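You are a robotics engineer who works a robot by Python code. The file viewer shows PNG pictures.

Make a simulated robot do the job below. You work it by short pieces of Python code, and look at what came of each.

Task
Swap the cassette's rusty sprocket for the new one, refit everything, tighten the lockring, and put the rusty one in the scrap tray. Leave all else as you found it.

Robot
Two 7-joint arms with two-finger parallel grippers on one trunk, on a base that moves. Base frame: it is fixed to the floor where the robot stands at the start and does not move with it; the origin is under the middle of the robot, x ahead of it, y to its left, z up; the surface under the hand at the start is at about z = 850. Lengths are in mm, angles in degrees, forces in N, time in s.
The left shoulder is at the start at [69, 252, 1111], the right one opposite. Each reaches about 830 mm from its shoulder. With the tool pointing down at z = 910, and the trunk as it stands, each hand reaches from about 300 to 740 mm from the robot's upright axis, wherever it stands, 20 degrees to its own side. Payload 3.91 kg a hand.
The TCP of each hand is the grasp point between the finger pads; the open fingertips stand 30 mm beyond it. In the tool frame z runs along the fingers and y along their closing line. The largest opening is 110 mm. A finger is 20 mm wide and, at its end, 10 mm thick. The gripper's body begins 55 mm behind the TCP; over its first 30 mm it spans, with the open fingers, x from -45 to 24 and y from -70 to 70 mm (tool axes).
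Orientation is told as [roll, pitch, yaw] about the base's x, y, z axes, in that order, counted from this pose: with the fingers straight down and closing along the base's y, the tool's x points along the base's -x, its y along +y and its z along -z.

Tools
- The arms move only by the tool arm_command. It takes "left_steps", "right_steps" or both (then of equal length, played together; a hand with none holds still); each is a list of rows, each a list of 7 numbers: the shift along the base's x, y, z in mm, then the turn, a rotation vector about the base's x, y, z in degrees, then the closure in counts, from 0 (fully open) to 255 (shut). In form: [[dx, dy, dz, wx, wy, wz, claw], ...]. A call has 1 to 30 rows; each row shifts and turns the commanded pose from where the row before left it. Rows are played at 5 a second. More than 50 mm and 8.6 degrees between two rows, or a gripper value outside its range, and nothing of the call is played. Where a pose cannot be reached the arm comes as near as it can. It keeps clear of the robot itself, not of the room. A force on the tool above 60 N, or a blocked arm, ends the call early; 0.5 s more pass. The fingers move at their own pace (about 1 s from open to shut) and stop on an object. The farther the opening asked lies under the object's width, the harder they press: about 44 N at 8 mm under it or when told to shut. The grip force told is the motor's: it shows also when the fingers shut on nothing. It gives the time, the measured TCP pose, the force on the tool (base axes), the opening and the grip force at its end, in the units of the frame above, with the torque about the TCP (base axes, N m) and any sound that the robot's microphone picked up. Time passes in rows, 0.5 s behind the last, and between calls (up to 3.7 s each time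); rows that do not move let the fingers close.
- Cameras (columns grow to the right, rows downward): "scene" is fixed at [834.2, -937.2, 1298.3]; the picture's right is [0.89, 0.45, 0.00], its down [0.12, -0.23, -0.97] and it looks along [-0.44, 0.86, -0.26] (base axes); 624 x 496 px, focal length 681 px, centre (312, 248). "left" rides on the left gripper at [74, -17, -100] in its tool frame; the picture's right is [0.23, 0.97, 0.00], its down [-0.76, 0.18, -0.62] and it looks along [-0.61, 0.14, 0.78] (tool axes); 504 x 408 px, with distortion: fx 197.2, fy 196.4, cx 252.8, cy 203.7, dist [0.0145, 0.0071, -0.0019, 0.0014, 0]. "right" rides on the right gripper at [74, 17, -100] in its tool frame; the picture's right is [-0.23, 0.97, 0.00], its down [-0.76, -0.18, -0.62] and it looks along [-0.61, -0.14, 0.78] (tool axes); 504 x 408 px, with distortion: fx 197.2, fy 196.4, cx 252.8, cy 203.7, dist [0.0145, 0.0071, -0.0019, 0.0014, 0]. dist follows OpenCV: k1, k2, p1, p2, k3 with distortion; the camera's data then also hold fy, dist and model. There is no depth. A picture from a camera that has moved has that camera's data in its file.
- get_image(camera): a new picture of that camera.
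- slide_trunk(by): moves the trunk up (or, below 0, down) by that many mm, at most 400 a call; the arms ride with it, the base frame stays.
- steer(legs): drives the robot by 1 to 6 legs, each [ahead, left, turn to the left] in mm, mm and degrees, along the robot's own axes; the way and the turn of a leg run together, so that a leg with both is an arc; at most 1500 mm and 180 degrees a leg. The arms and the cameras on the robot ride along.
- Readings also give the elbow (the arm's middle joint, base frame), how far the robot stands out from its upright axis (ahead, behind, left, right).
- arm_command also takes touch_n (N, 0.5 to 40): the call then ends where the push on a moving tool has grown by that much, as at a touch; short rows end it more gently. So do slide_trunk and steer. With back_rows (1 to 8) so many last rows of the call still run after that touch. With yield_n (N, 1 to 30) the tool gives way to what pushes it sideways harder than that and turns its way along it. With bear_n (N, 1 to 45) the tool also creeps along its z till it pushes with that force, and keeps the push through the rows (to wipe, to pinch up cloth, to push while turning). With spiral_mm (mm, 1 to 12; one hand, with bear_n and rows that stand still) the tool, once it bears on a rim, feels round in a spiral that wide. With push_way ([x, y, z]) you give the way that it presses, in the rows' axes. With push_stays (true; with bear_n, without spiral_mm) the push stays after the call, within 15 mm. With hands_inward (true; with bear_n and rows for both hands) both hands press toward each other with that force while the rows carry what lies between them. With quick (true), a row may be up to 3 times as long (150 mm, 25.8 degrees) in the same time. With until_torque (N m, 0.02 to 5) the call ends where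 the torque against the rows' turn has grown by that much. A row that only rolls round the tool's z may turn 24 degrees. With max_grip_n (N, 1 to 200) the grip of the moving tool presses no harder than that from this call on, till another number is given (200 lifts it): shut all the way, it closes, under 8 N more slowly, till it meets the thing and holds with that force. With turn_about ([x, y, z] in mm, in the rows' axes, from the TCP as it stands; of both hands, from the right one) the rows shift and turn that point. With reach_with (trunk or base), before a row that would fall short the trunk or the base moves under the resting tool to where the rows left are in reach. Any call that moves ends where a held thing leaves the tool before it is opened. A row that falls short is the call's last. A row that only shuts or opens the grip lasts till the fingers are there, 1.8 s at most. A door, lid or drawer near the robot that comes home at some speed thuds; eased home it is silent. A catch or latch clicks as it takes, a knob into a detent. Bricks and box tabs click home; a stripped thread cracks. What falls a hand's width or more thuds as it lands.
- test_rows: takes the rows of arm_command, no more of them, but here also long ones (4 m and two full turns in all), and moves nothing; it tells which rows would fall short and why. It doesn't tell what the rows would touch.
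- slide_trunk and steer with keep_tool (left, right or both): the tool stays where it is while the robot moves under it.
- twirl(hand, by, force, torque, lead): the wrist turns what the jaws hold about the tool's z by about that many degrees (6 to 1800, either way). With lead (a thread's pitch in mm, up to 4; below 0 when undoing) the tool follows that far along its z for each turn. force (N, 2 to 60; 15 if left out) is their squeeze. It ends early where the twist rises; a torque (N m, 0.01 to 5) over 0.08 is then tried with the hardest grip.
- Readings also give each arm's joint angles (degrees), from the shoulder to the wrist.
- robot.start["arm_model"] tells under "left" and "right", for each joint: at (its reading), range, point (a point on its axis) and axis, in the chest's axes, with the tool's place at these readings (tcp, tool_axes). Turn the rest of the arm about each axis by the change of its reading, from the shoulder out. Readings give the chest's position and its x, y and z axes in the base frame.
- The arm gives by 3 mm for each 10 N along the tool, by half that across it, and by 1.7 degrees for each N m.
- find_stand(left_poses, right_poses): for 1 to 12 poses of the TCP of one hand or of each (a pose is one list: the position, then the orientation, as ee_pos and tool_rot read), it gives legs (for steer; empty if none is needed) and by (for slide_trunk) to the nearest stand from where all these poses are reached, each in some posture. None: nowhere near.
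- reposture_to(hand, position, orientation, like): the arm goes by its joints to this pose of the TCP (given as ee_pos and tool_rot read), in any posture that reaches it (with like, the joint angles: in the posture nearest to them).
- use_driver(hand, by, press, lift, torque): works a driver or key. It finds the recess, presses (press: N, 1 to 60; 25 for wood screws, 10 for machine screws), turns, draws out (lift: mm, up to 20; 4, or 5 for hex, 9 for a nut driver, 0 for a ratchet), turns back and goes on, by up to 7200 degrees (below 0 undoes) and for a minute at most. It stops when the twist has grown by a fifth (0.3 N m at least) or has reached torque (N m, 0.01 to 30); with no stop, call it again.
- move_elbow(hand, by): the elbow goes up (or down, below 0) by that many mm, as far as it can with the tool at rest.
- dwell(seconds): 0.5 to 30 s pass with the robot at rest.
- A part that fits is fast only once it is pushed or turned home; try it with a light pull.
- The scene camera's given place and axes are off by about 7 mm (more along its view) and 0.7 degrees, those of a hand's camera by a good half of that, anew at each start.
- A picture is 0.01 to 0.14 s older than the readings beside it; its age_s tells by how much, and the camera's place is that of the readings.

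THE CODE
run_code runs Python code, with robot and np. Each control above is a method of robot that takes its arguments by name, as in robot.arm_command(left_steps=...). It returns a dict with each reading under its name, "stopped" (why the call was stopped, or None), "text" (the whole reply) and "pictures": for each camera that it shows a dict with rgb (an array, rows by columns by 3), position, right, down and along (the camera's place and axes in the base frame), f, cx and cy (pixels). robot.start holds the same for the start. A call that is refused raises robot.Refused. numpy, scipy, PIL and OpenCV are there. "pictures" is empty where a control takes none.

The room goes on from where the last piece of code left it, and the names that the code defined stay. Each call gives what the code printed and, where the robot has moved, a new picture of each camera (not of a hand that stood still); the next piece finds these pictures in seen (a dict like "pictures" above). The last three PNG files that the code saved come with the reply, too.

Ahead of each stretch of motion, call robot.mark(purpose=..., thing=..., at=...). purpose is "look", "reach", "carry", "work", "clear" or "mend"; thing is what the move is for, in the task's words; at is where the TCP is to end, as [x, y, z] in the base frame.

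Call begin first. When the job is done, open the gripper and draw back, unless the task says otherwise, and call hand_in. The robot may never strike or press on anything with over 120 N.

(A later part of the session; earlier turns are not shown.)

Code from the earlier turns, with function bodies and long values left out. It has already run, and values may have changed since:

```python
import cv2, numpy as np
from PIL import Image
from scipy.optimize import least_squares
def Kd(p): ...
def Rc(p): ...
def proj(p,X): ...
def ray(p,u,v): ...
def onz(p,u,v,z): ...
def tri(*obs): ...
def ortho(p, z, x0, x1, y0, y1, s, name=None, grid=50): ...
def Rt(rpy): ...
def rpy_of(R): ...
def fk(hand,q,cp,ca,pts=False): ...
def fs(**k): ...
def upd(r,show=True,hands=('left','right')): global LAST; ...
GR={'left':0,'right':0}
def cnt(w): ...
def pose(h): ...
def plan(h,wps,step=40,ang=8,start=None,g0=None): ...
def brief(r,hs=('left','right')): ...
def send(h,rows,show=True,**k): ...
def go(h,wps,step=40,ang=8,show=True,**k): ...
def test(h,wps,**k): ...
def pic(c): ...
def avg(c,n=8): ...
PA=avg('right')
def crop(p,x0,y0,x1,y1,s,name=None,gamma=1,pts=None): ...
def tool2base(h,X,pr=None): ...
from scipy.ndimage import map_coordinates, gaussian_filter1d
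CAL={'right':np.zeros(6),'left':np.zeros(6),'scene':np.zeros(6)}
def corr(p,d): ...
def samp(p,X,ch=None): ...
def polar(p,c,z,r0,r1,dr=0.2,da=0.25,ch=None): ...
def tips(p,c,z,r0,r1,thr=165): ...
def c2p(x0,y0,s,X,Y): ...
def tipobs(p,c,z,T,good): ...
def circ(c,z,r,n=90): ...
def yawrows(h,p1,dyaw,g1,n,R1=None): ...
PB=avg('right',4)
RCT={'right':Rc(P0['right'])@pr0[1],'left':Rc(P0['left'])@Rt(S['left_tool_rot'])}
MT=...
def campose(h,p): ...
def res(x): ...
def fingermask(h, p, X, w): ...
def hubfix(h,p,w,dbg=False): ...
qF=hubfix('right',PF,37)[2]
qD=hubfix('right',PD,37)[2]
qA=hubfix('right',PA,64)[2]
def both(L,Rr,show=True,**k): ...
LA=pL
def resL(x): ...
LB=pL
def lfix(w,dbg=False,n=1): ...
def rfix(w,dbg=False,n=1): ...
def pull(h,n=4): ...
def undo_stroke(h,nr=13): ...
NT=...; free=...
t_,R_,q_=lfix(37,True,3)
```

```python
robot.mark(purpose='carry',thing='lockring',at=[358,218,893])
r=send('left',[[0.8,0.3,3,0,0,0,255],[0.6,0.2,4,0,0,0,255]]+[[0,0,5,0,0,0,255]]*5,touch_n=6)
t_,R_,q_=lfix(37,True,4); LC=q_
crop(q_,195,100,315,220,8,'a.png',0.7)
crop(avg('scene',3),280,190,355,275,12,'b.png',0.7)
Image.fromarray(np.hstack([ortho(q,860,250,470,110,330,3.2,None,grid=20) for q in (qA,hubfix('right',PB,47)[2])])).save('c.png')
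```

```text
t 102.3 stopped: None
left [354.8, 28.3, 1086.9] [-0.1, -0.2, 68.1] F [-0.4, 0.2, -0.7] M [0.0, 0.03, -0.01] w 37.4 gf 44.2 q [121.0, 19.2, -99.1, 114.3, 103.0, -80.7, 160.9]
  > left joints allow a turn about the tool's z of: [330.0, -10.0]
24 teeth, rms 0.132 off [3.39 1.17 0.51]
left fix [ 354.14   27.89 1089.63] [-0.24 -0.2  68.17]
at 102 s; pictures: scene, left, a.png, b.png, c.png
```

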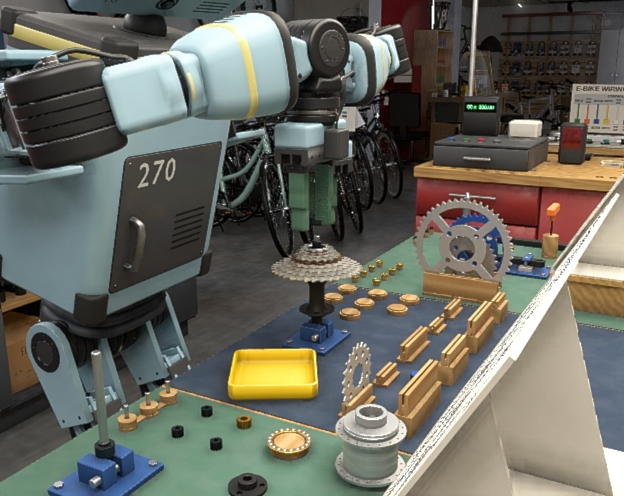

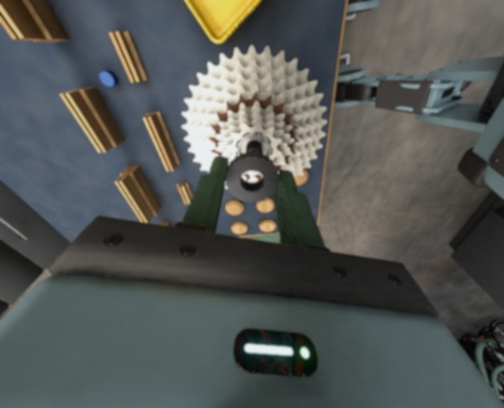

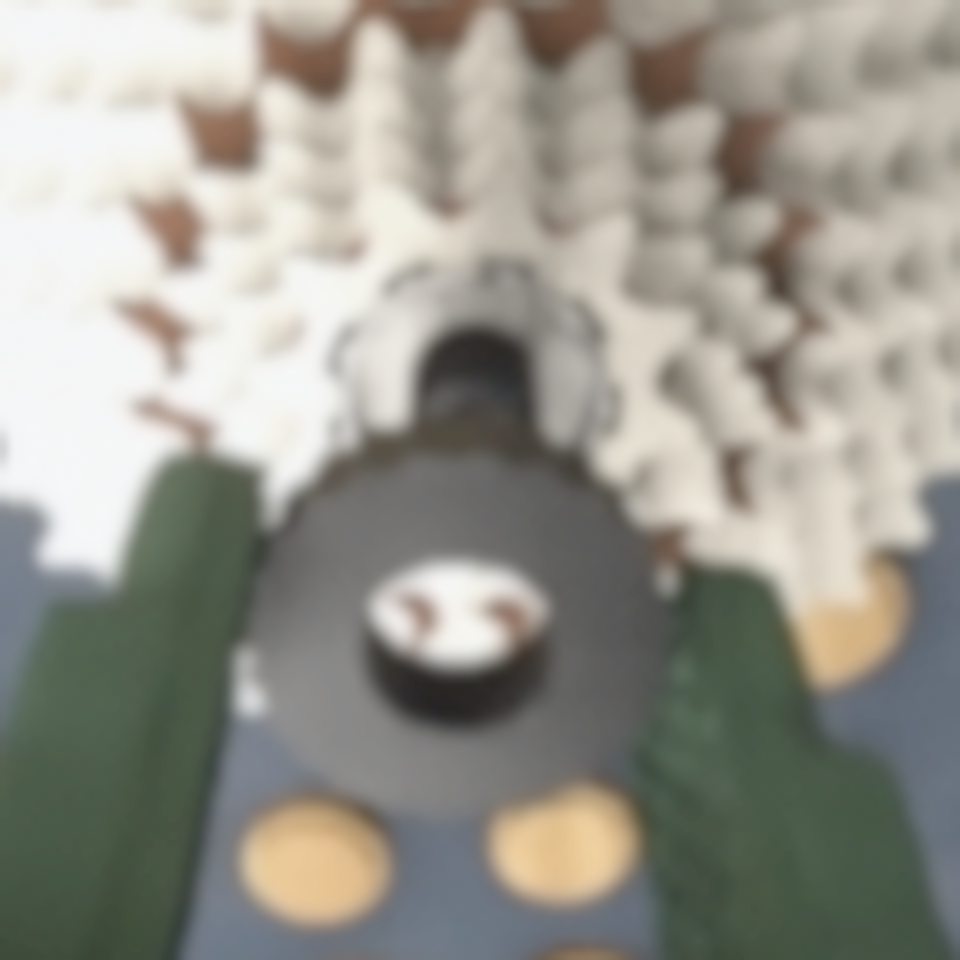

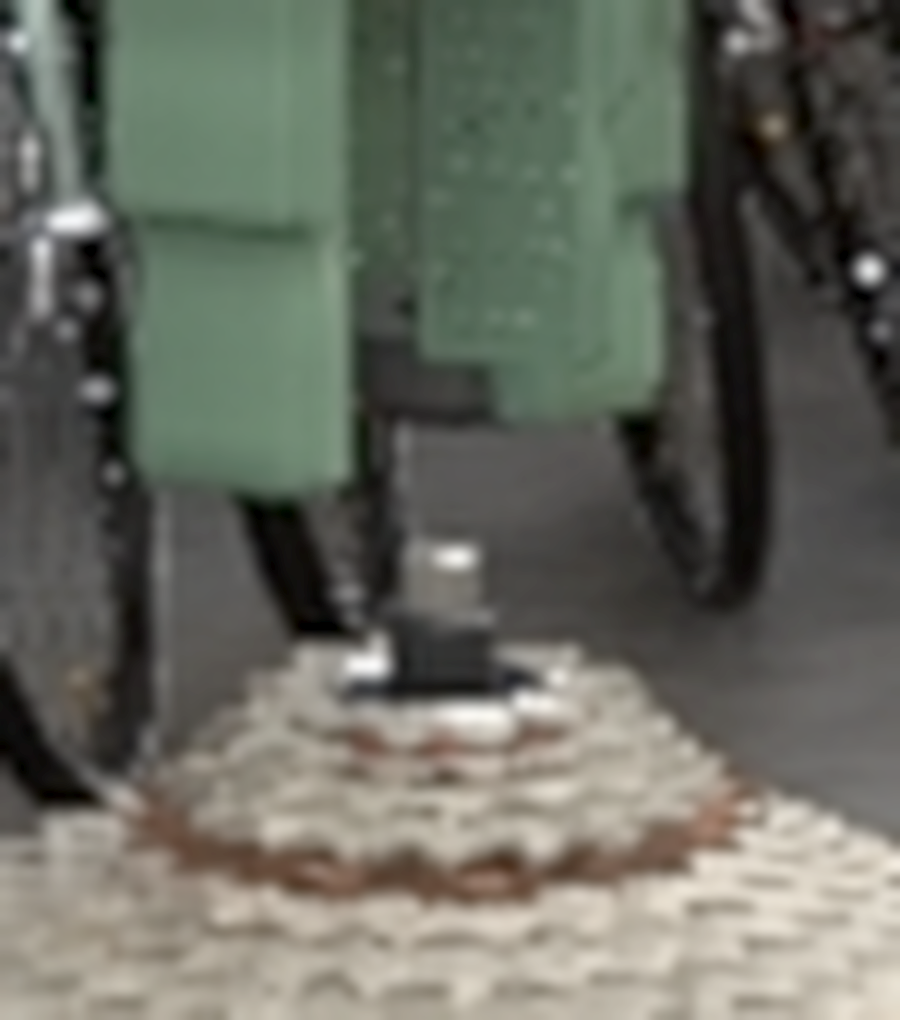

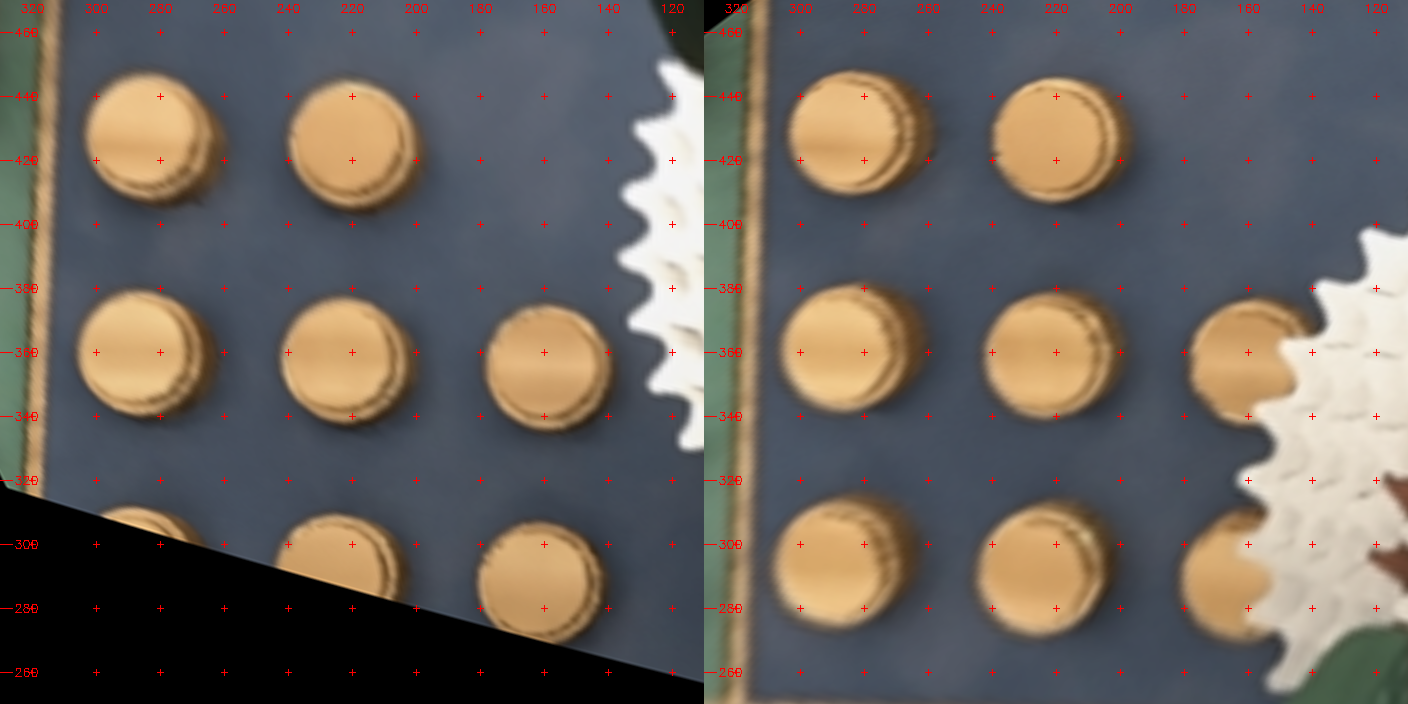

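```python
wp=[([356,120,1085],[0,0,40],255,4),([358,205,1040],[0,0,12],255,4),([358.5,224.5,975],[0,0,0],255,2),([358.5,224.5,902],[0,0,0],255,4)]
rows=plan('left',wp,start=(t_,R_)); print(robot.test_rows(left_steps=rows)['text'])
r=send('left',rows)
p=pic('left'); print(campose('left',p)[0])
q=corr(p,CAL['left']); crop(p,195,100,315,220,8,'a.png',0.7,proj(q,circ((358.5,224.5),860,17,30)));
```

```text
every row is in reach
t 105.6 stopped: None
left [357.8, 224.0, 899.0] [0.2, 0.1, 0.0] F [-0.9, -0.1, 3.3] M [-0.03, 0.07, -0.05] w 37.4 gf 43.8 q [100.9, 50.3, -114.2, 122.2, 73.4, -69.1, 75.5]
  > left joints allow a turn about the tool's z of: [250.0, -100.0]
[357.49626715 223.10013726 900.98307424]
at 106 s; pictures: scene, left, a.png
```

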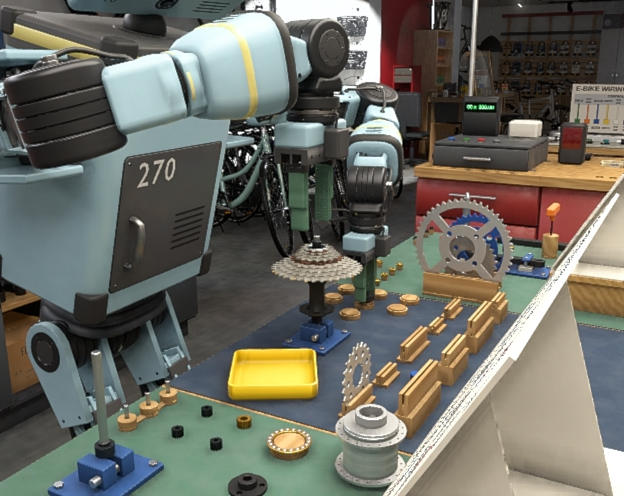

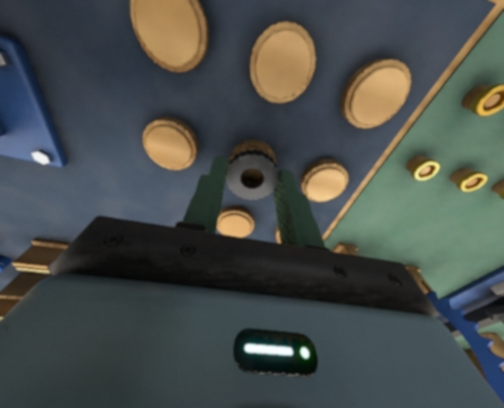

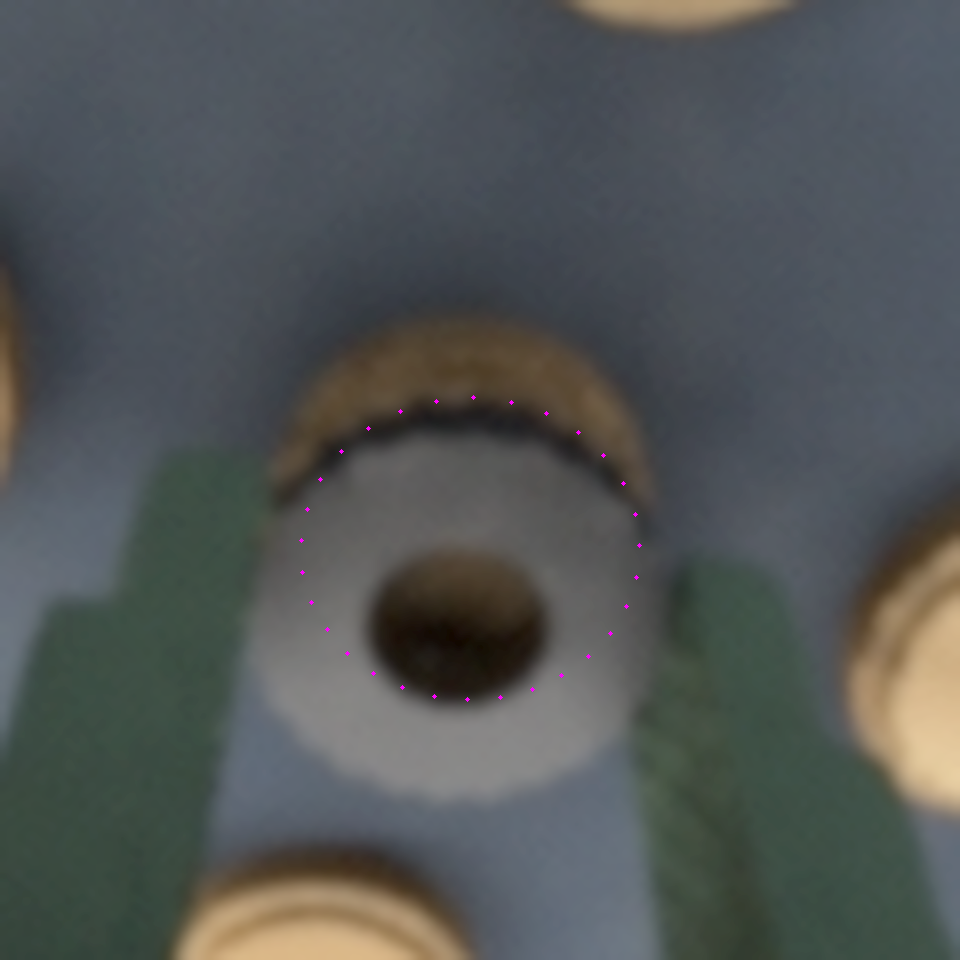

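```python
r=upd(robot.dwell(seconds=0.5),False); brief(r,('left',))
p=avg('left',4); print(campose('left',p)[0])
Image.fromarray(np.hstack([crop(x,215,130,290,215,10,None,0.6) for x in (LC,p)])).save('a.png')
sc=avg('scene',4); crop(sc,335,260,400,320,15,'b.png',0.6);
```

```text
t 106.1 stopped: None
left [357.8, 224.0, 899.0] [0.2, 0.0, 0.0] F [-0.2, 0.8, 4.3] M [0.06, 0.05, -0.03] w 37.4 gf 43.9 q [100.9, 50.2, -114.1, 122.2, 73.4, -69.2, 75.5]
  > left_mean force: [-0.59, 0.37, 4.12]
  > right_mean force: [-0.18, 0.29, 0.23]
[357.49260931 223.07546281 900.99429156]
at 106 s; pictures: scene, a.png, b.png
```

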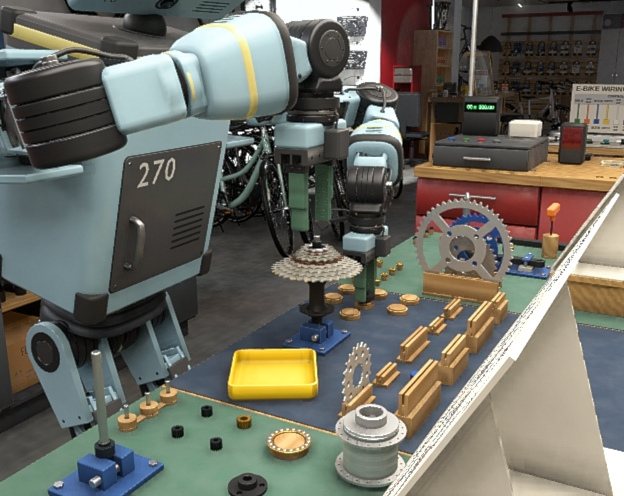

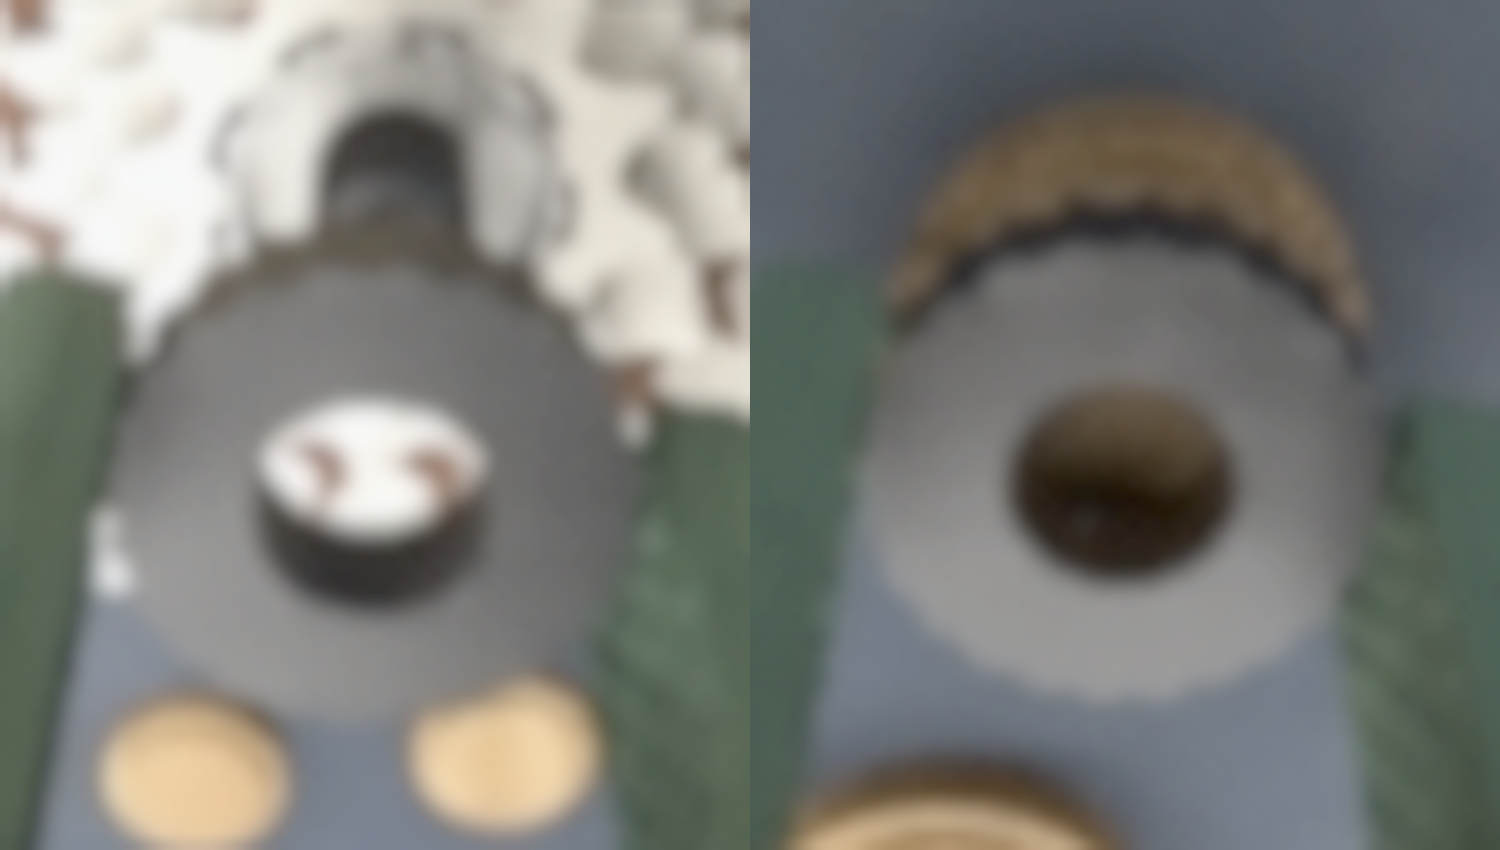

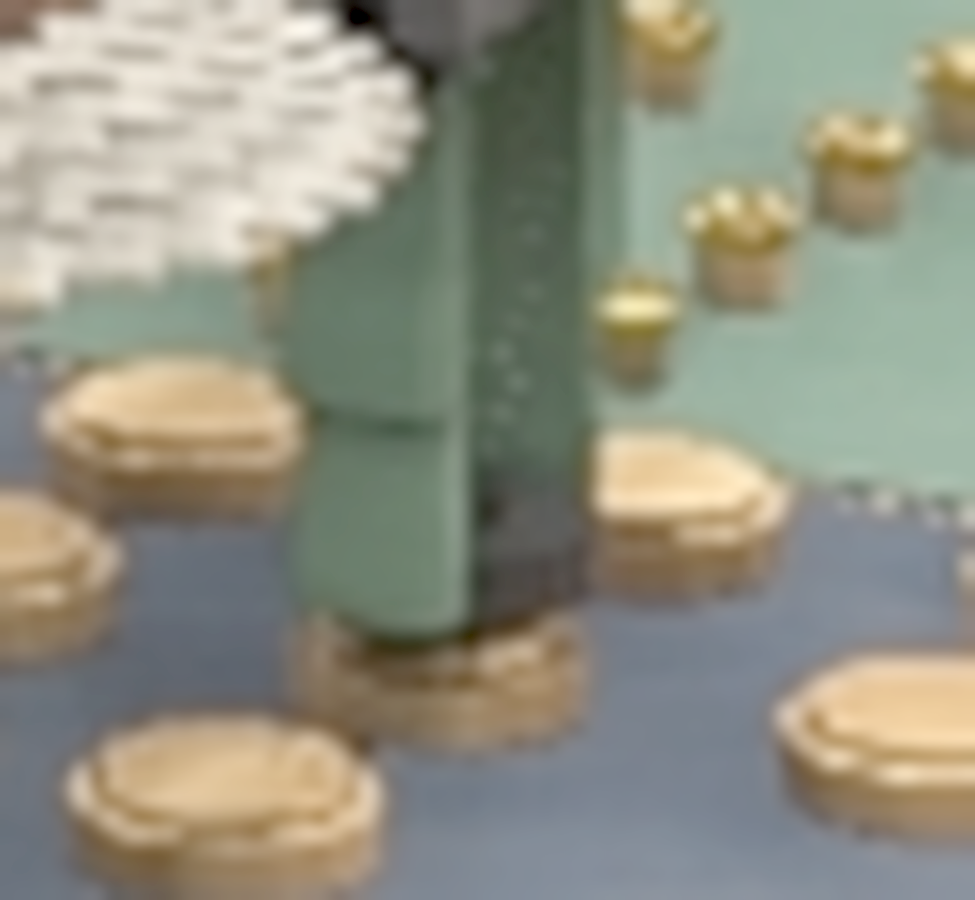

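```python
LD=p
def edgefit(q,c0,z0,r0,R=np.eye(3),o=np.zeros(3),angs=None,free='xy',span=2.5,ch=None,sign=0,dbg=False):
    """fit a circle lying in plane z of frame (o,R) to the strongest radial edge"""
    angs=np.radians(np.arange(0,360,6) if angs is None else angs); c=np.array([c0[0],c0[1],z0,r0],float)
    for it in range(2):
        U=[];A=[]
        for a in angs:
            rr=np.arange(c[3]-span,c[3]+span,0.1); X=np.stack([c[0]+rr*np.cos(a),c[1]+rr*np.sin(a),np.full(len(rr),c[2])],1)@R.T+o
            v=samp(q,X,ch)
            if np.isnan(v).any(): continue
            g=np.gradient(gaussian_filter1d(v,3)); g=abs(g) if sign==0 else g*sign; j=g.argmax()
            if 2<j<len(rr)-3 and g[j]>0.3: U.append(proj(q,X[j])[0]);A.append(a)
        def f(x):
            cc=c.copy(); cc[idx]=x
            out=[]
            for (u,v) in U:
                d=ray(q,u,v)@R; p0=(q['position']-o)@R; Y=p0+d*(cc[2]-p0[2])/d[2]
                out.append(np.hypot(Y[0]-cc[0],Y[1]-cc[1])-cc[3])
            return np.array(out)/0.2
        idx=['xyzr'.index(k) for k in free]
        s_=least_squares(f,c[idx],loss='soft_l1'); c[idx]=s_.x
    if dbg: print(len(U),'pts rms',(0.2*np.sqrt(np.mean(s_.fun**2))).round(2))
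    return c
for p_ in (LB,LC if 'x' in LC else LC,LD):
    pass
def toolcam(h,p):
    """camera model in the tool frame for picture p"""
    q=corr(REF[h],CAL[h]); t,R=campose(h,REF[h]); q=dict(q); q['rgb']=p['rgb']
    q['position']=(q['position']-t)@R
    for k in('right','down','along'): q[k]=np.array(q[k])@R
    return q
REF={'left':LA,'right':PA}
for nm,p_ in (('LB',LB),('LC',LC),('LD',LD)):
    q=toolcam('left',p_)
    print(nm,edgefit(q,(0,0),24,19,angs=np.r_[-50:51:5,140:221:5],free='xr',dbg=True).round(2),edgefit(q,(0,0),24,8.5,free='xyr',dbg=True).round(2))
# pad heights from several views
qs=[qA,hubfix('right',PB,47)[2],qD,qF,corr(LD,CAL['left'])]
for q in qs:
    try: print(q['position'].round(),[edgefit(q,c,860,17,angs=np.arange(0,360,10),free='xyr',span=2.5).round(1)[[0,1,3]].tolist() for c in ((425.5,223),(360,287))])
    except Exception as e: print('x')
ortho(corr(LD,CAL['left']),860,260,460,130,330,4,'a.png',grid=20);
```

```text
38 pts rms 0.95
60 pts rms 0.64
LB [-0.07  0.   24.   20.94] [-1.77  0.14 24.    8.71]
38 pts rms 0.93
60 pts rms 0.57
LC [-0.64  0.   24.   20.9 ] [-1.45  0.2  24.    8.99]
37 pts rms 0.27
60 pts rms 0.06
LD [ 0.25  0.   24.   19.31] [ 0.47 -0.27 24.    8.4 ]
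[ 280.   45. 1192.] [[427.4, 222.4, 17.0], [360.5, 289.1, 16.9]]
[ 424.   13. 1160.] [[426.6, 223.2, 17.1], [359.6, 288.9, 16.9]]
[ 416.   67. 1143.] [[425.5, 223.0, 17.0], [360.0, 287.0, 17.0]]
[ 305.   85. 1146.] [[426.7, 222.0, 17.8], [360.0, 287.0, 17.0]]
[ 283.  206. 1002.] [[426.2, 222.2, 16.8], [360.3, 288.3, 16.6]]
at 106 s; pictures: a.png
```

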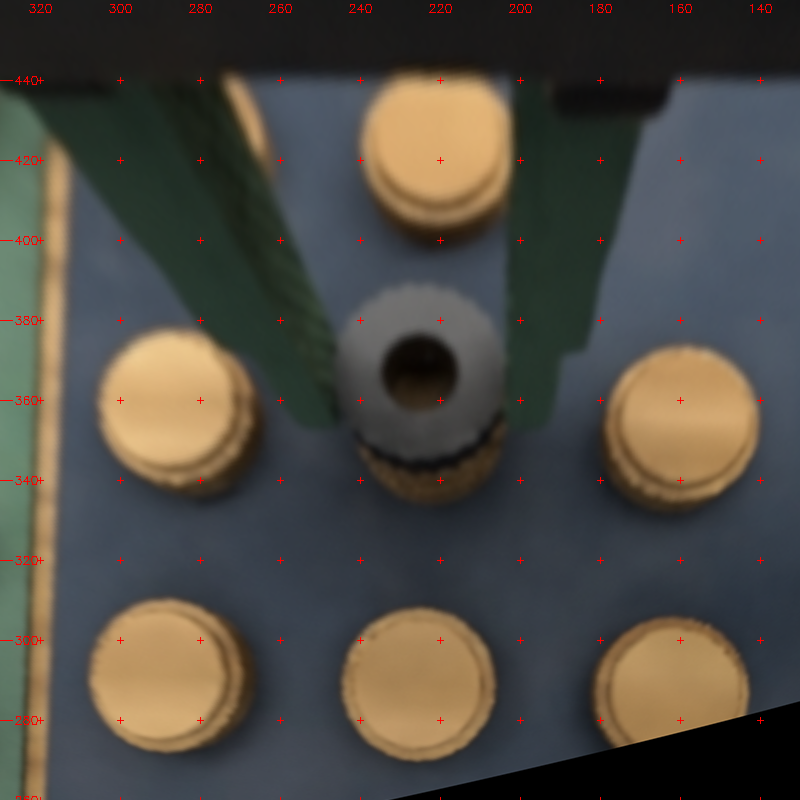

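```python
r=send('left',[[0.15,0.15,-1,0,0,0,255]]*4+[[0,0,-1,0,0,0,255]]*6,touch_n=2.5)
p=avg('left',3); print(campose('left',p)[0]); LE=p
print(edgefit(toolcam('left',p),(0,0),24,8.5,free='xyr',dbg=True).round(2))
Image.fromarray(np.hstack([crop(x,215,130,290,215,10,None,0.6) for x in (LD,p)])).save('a.png')
sc=avg('scene',4); crop(sc,335,260,400,320,15,'b.png',0.6);
```

```text
t 107.2 stopped: stopped in row 3 (left hand): the force on the tool changed by as much as was asked; the commanded pose now lies on the row's line, as far along as the tool got
left [357.9, 224.0, 899.1] [0.2, 0.0, 0.0] F [-1.1, 0.5, -0.7] M [-0.01, 0.02, -0.01] w 37.4 gf 43.9 q [100.8, 50.3, -114.0, 122.3, 73.2, -69.2, 75.6]
  > left joints allow a turn about the tool's z of: [250.0, -100.0]
  > stopped in row 3 (left hand): the force on the tool changed by as much as was asked; the commanded pose now lies on the row's line, as far along as the tool got
[357.5938969  223.08749434 901.07090437]
60 pts rms 0.09
[ 0.5  -0.27 24.    8.4 ]
at 107 s; pictures: scene, a.png, b.png
```

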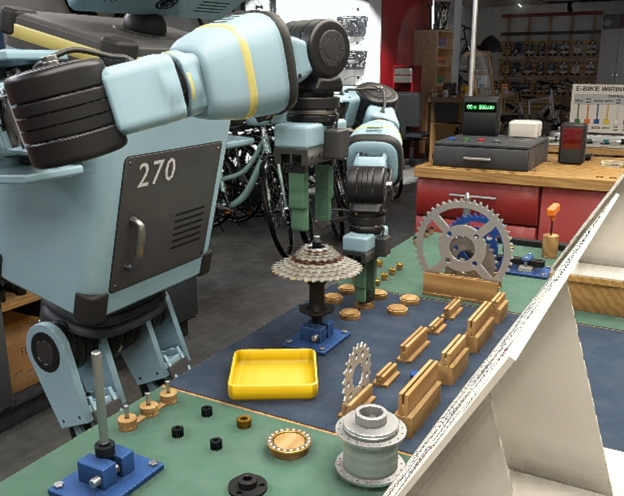

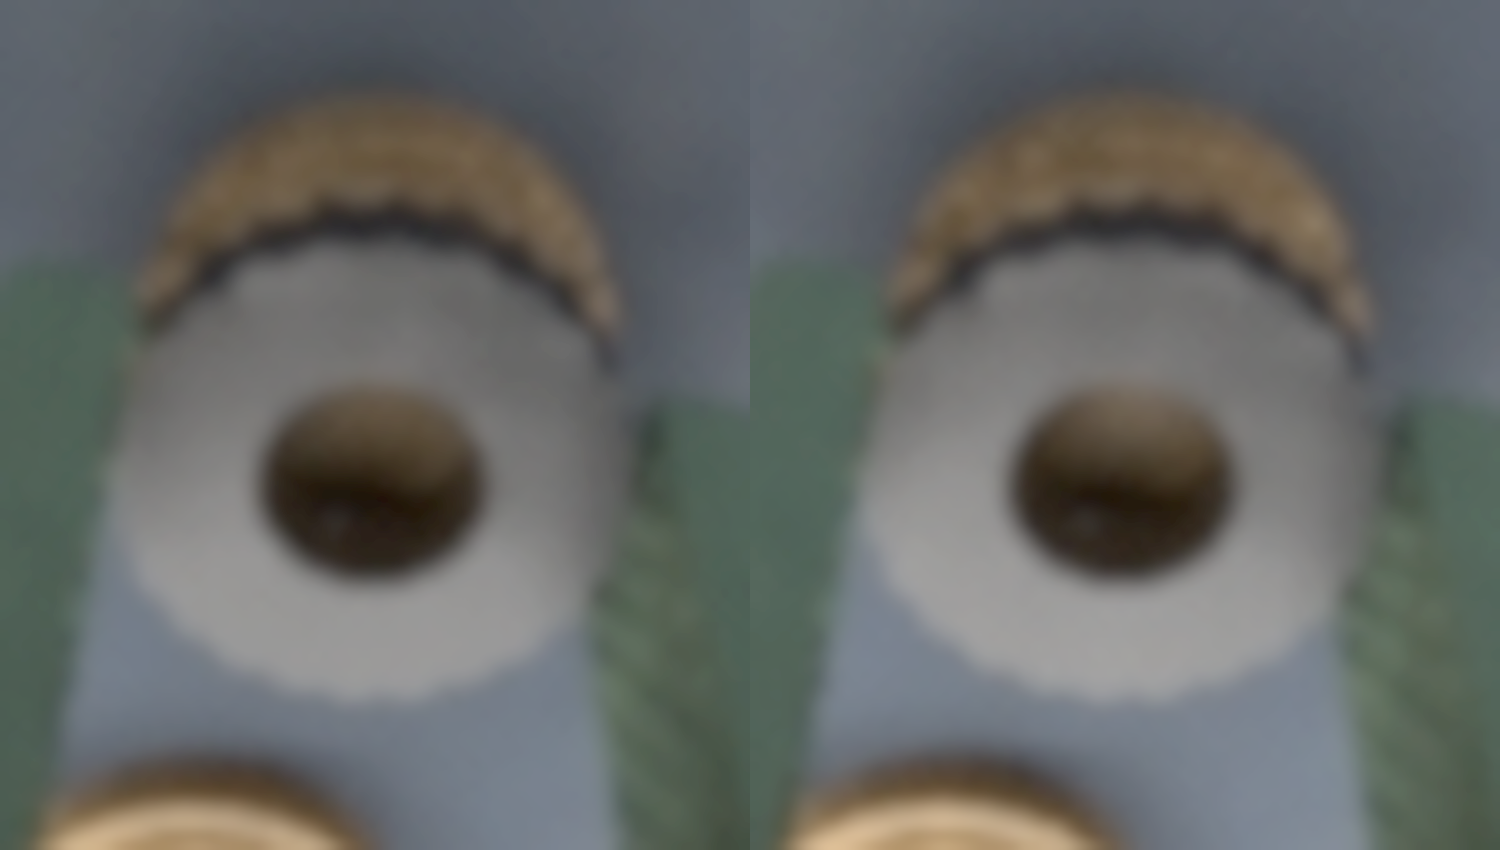

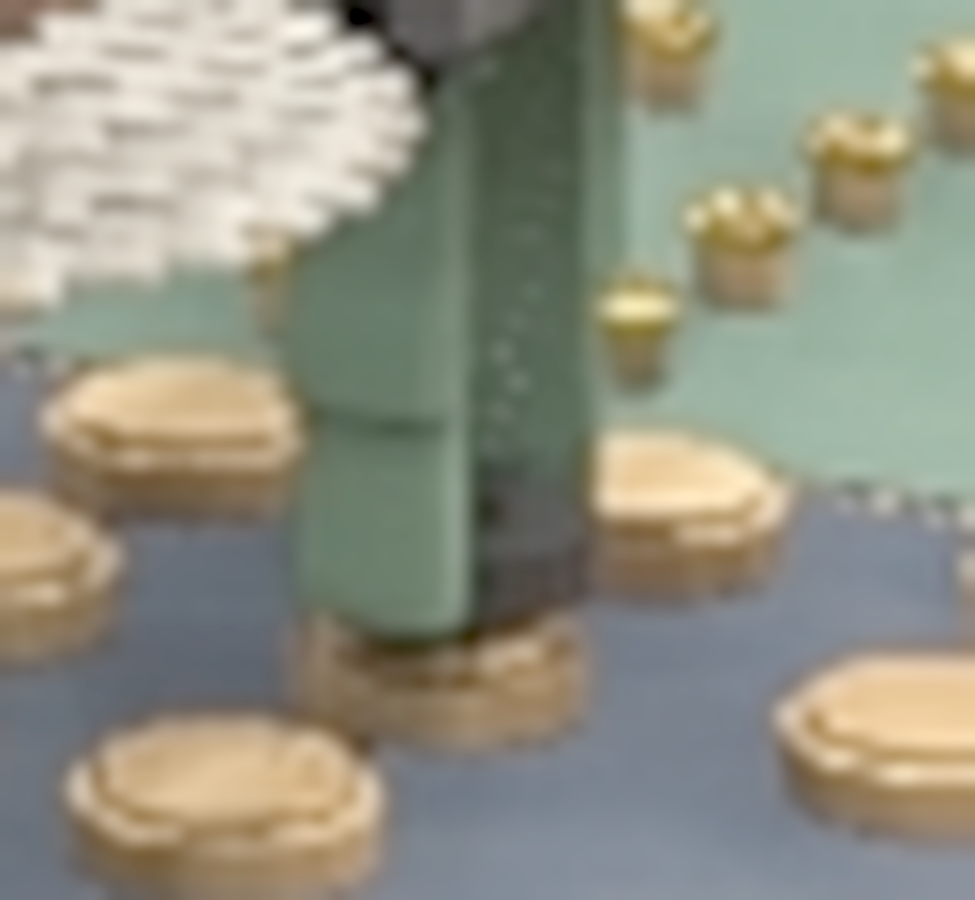

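```python
RINGPOSE=campose('left',LE)
robot.mark(purpose='clear',thing='lockring',at=[358,224,960])
g=cnt(50)
r=send('left',[[0,0,0,0,0,0,g],[0,0,0,0,0,0,g],[0,0,8,0,0,0,g],[0,0,20,0,0,0,g],[0,0,30,0,0,0,cnt(56)]])
p=avg('left',3); print(campose('left',p)[0]); LF=p
crop(p,195,90,315,210,8,'a.png',0.7)
sc=avg('scene',4); crop(sc,335,260,400,320,15,'b.png',0.6);
```

```text
t 109.0 stopped: None
left [357.9, 225.8, 955.6] [0.2, -0.1, 0.1] F [0.7, -0.2, -0.8] M [0.0, -0.03, 0.02] w 56.4 gf 0.1 q [106.4, 53.0, -109.7, 126.4, 80.2, -75.1, 74.6]
  > left joints allow a turn about the tool's z of: [240.0, -100.0]
[356.32737112 225.63321513 958.55146743]
at 109 s; pictures: scene, left, a.png, b.png
```

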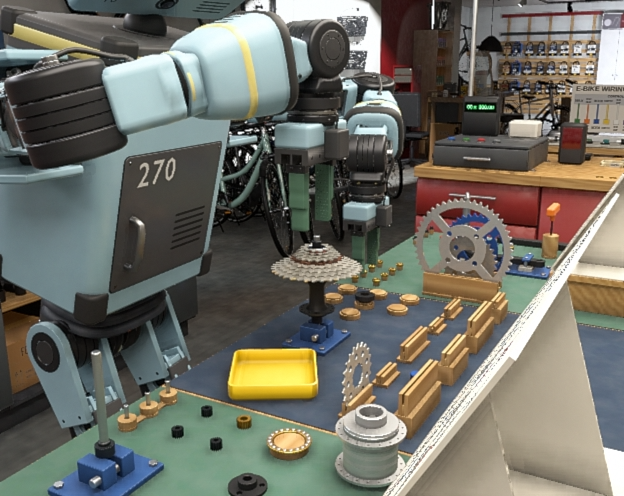

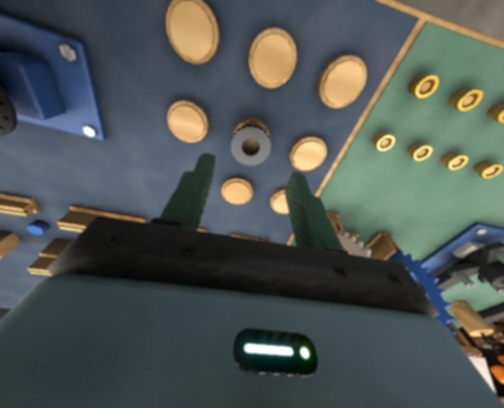

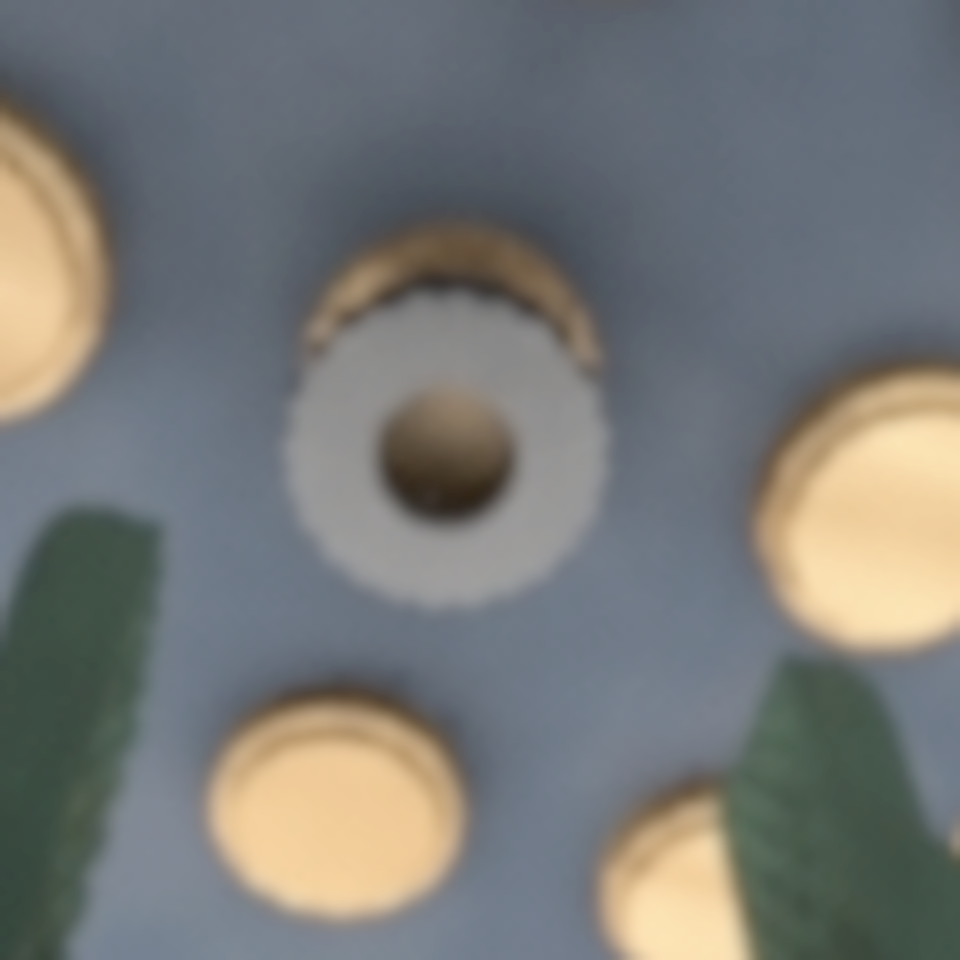

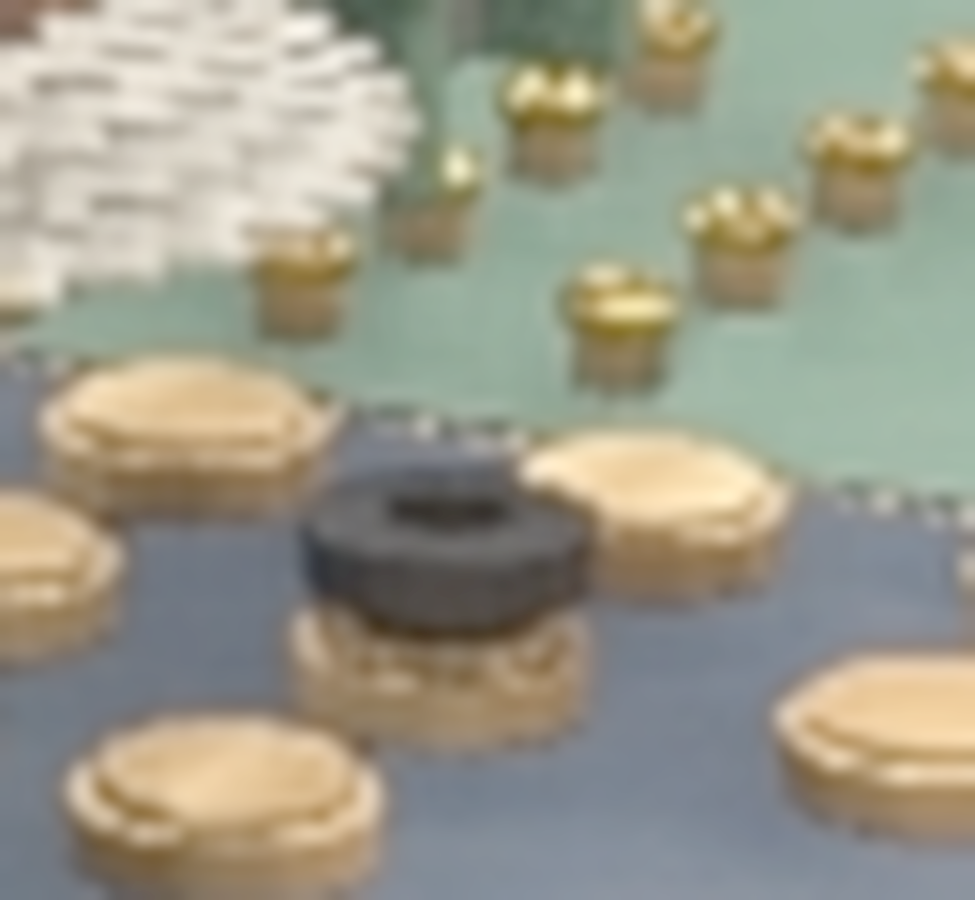

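```python
robot.mark(purpose='reach',thing='the four sprockets above the rusty one',at=[353.3,27.7,1029.5])
st=(np.array([357.3,225.5,957.5]),campose('left',LF)[1])
wp=[([357,215,1040],[0,0,-12],cnt(62),3),([355,150,1080],[0,0,-32],cnt(70),3),([353.3,60,1082],[0,0,-55],cnt(78),3),([353.25,27.7,1066],[0,0,-62],cnt(81),2),([353.25,27.7,1046],[0,0,-62],cnt(81),3)]
rows=plan('left',wp,start=st); print(robot.test_rows(left_steps=rows)['text'])
r=send('left',rows)
t_,R_,q_=lfix(81,True,4); LG=q_
ortho(q_,1003,295,411,-30,86,9,'a.png',grid=20)
crop(avg('scene',3),270,190,365,285,11,'b.png',0.7);
```

```text
every row is in reach
t 112.5 stopped: None
left [354.0, 27.7, 1045.7] [0.1, 0.0, -62.3] F [-0.2, -0.1, 0.8] M [-0.03, 0.03, 0.04] w 80.5 gf 0.0 q [112.7, 19.1, -98.8, 114.4, 95.3, -81.3, 32.0]
  > left joints allow a turn about the tool's z of: [200.0, -140.0]
25 teeth, rms 0.177 off [0.09 0.93 1.21]
left fix [ 354.46   28.05 1047.33] [ -0.01   0.16 -62.25]
at 112 s; pictures: scene, left, a.png, b.png
```

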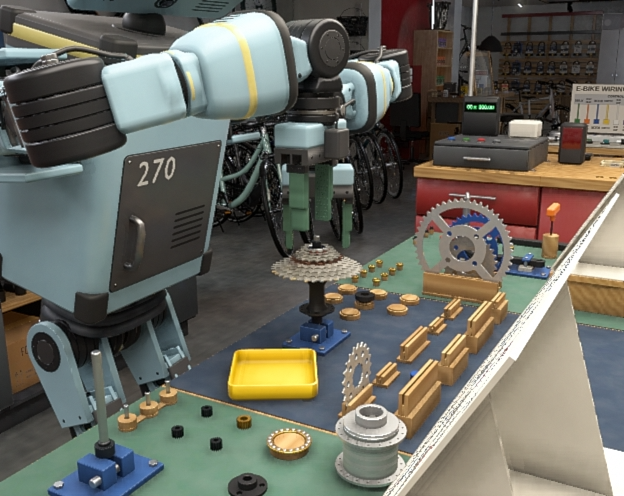

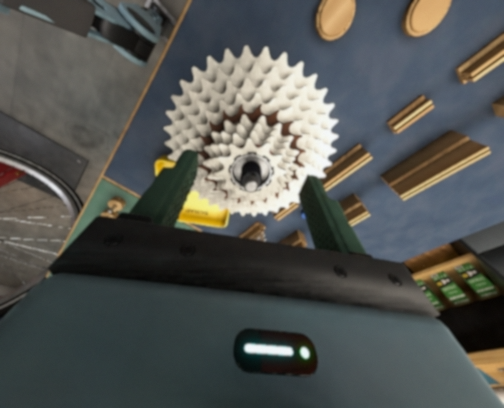

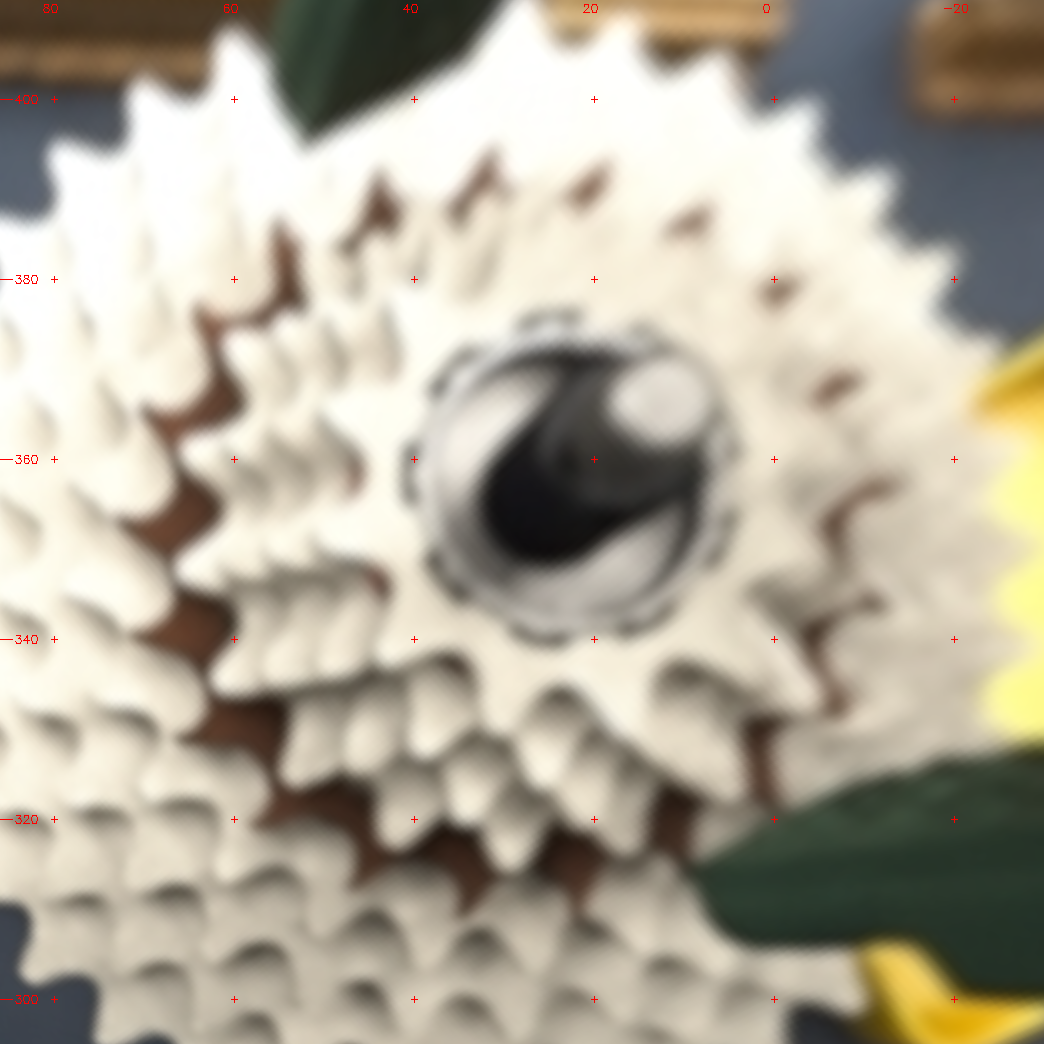

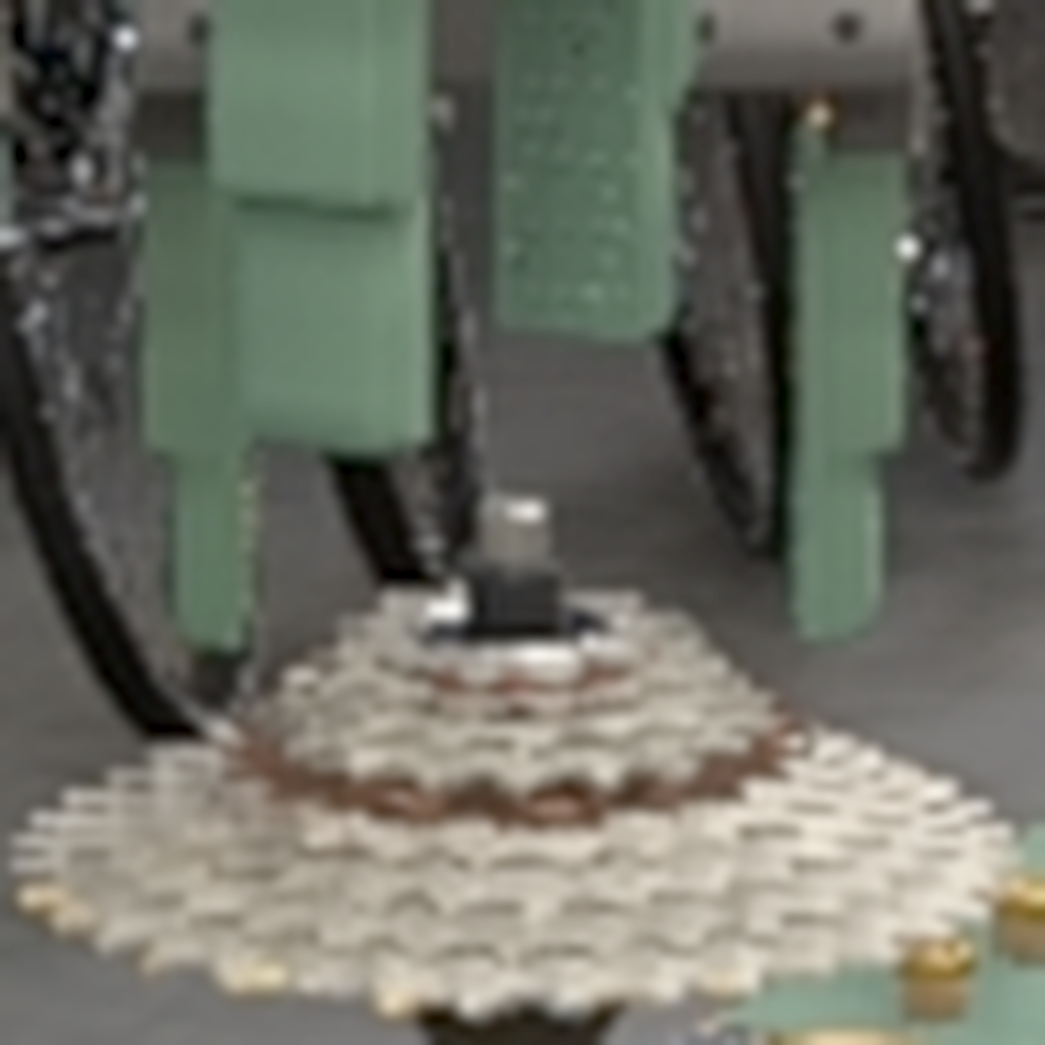

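```python
g=GR['left']
rows=[[-0.3,-0.09,-3.2,0,0,0.05,g]]*4+[[0,0,-0.8,0,0,0,g]]*11
r=send('left',rows,touch_n=2.5)
t_,R_,q_=lfix(81,True,4); LH=q_
crop(q_,170,110,340,230,7,'a.png',0.8)
crop(avg('scene',3),270,210,365,285,12,'b.png',0.7);
```

```text
t 115.7 stopped: stopped in row 14 (left hand): the force on the tool changed by as much as was asked; the commanded pose now lies on the row's line, as far along as the tool got
left [352.5, 27.7, 1029.1] [0.2, 0.0, -62.3] F [-0.3, -0.4, 0.9] M [-0.05, -0.03, -0.01] w 80.5 gf 0.1 q [111.0, 18.9, -100.1, 114.6, 93.1, -80.2, 32.6]
  > left joints allow a turn about the tool's z of: [200.0, -140.0]
  > stopped in row 14 (left hand): the force on the tool changed by as much as was asked; the commanded pose now lies on the row's line, as far along as the tool got
23 teeth, rms 0.23099999999999998 off [0.41 2.78 1.17]
left fix [ 353.28   28.07 1030.35] [  0.07   0.13 -62.19]
at 116 s; pictures: scene, left, a.png, b.png
```

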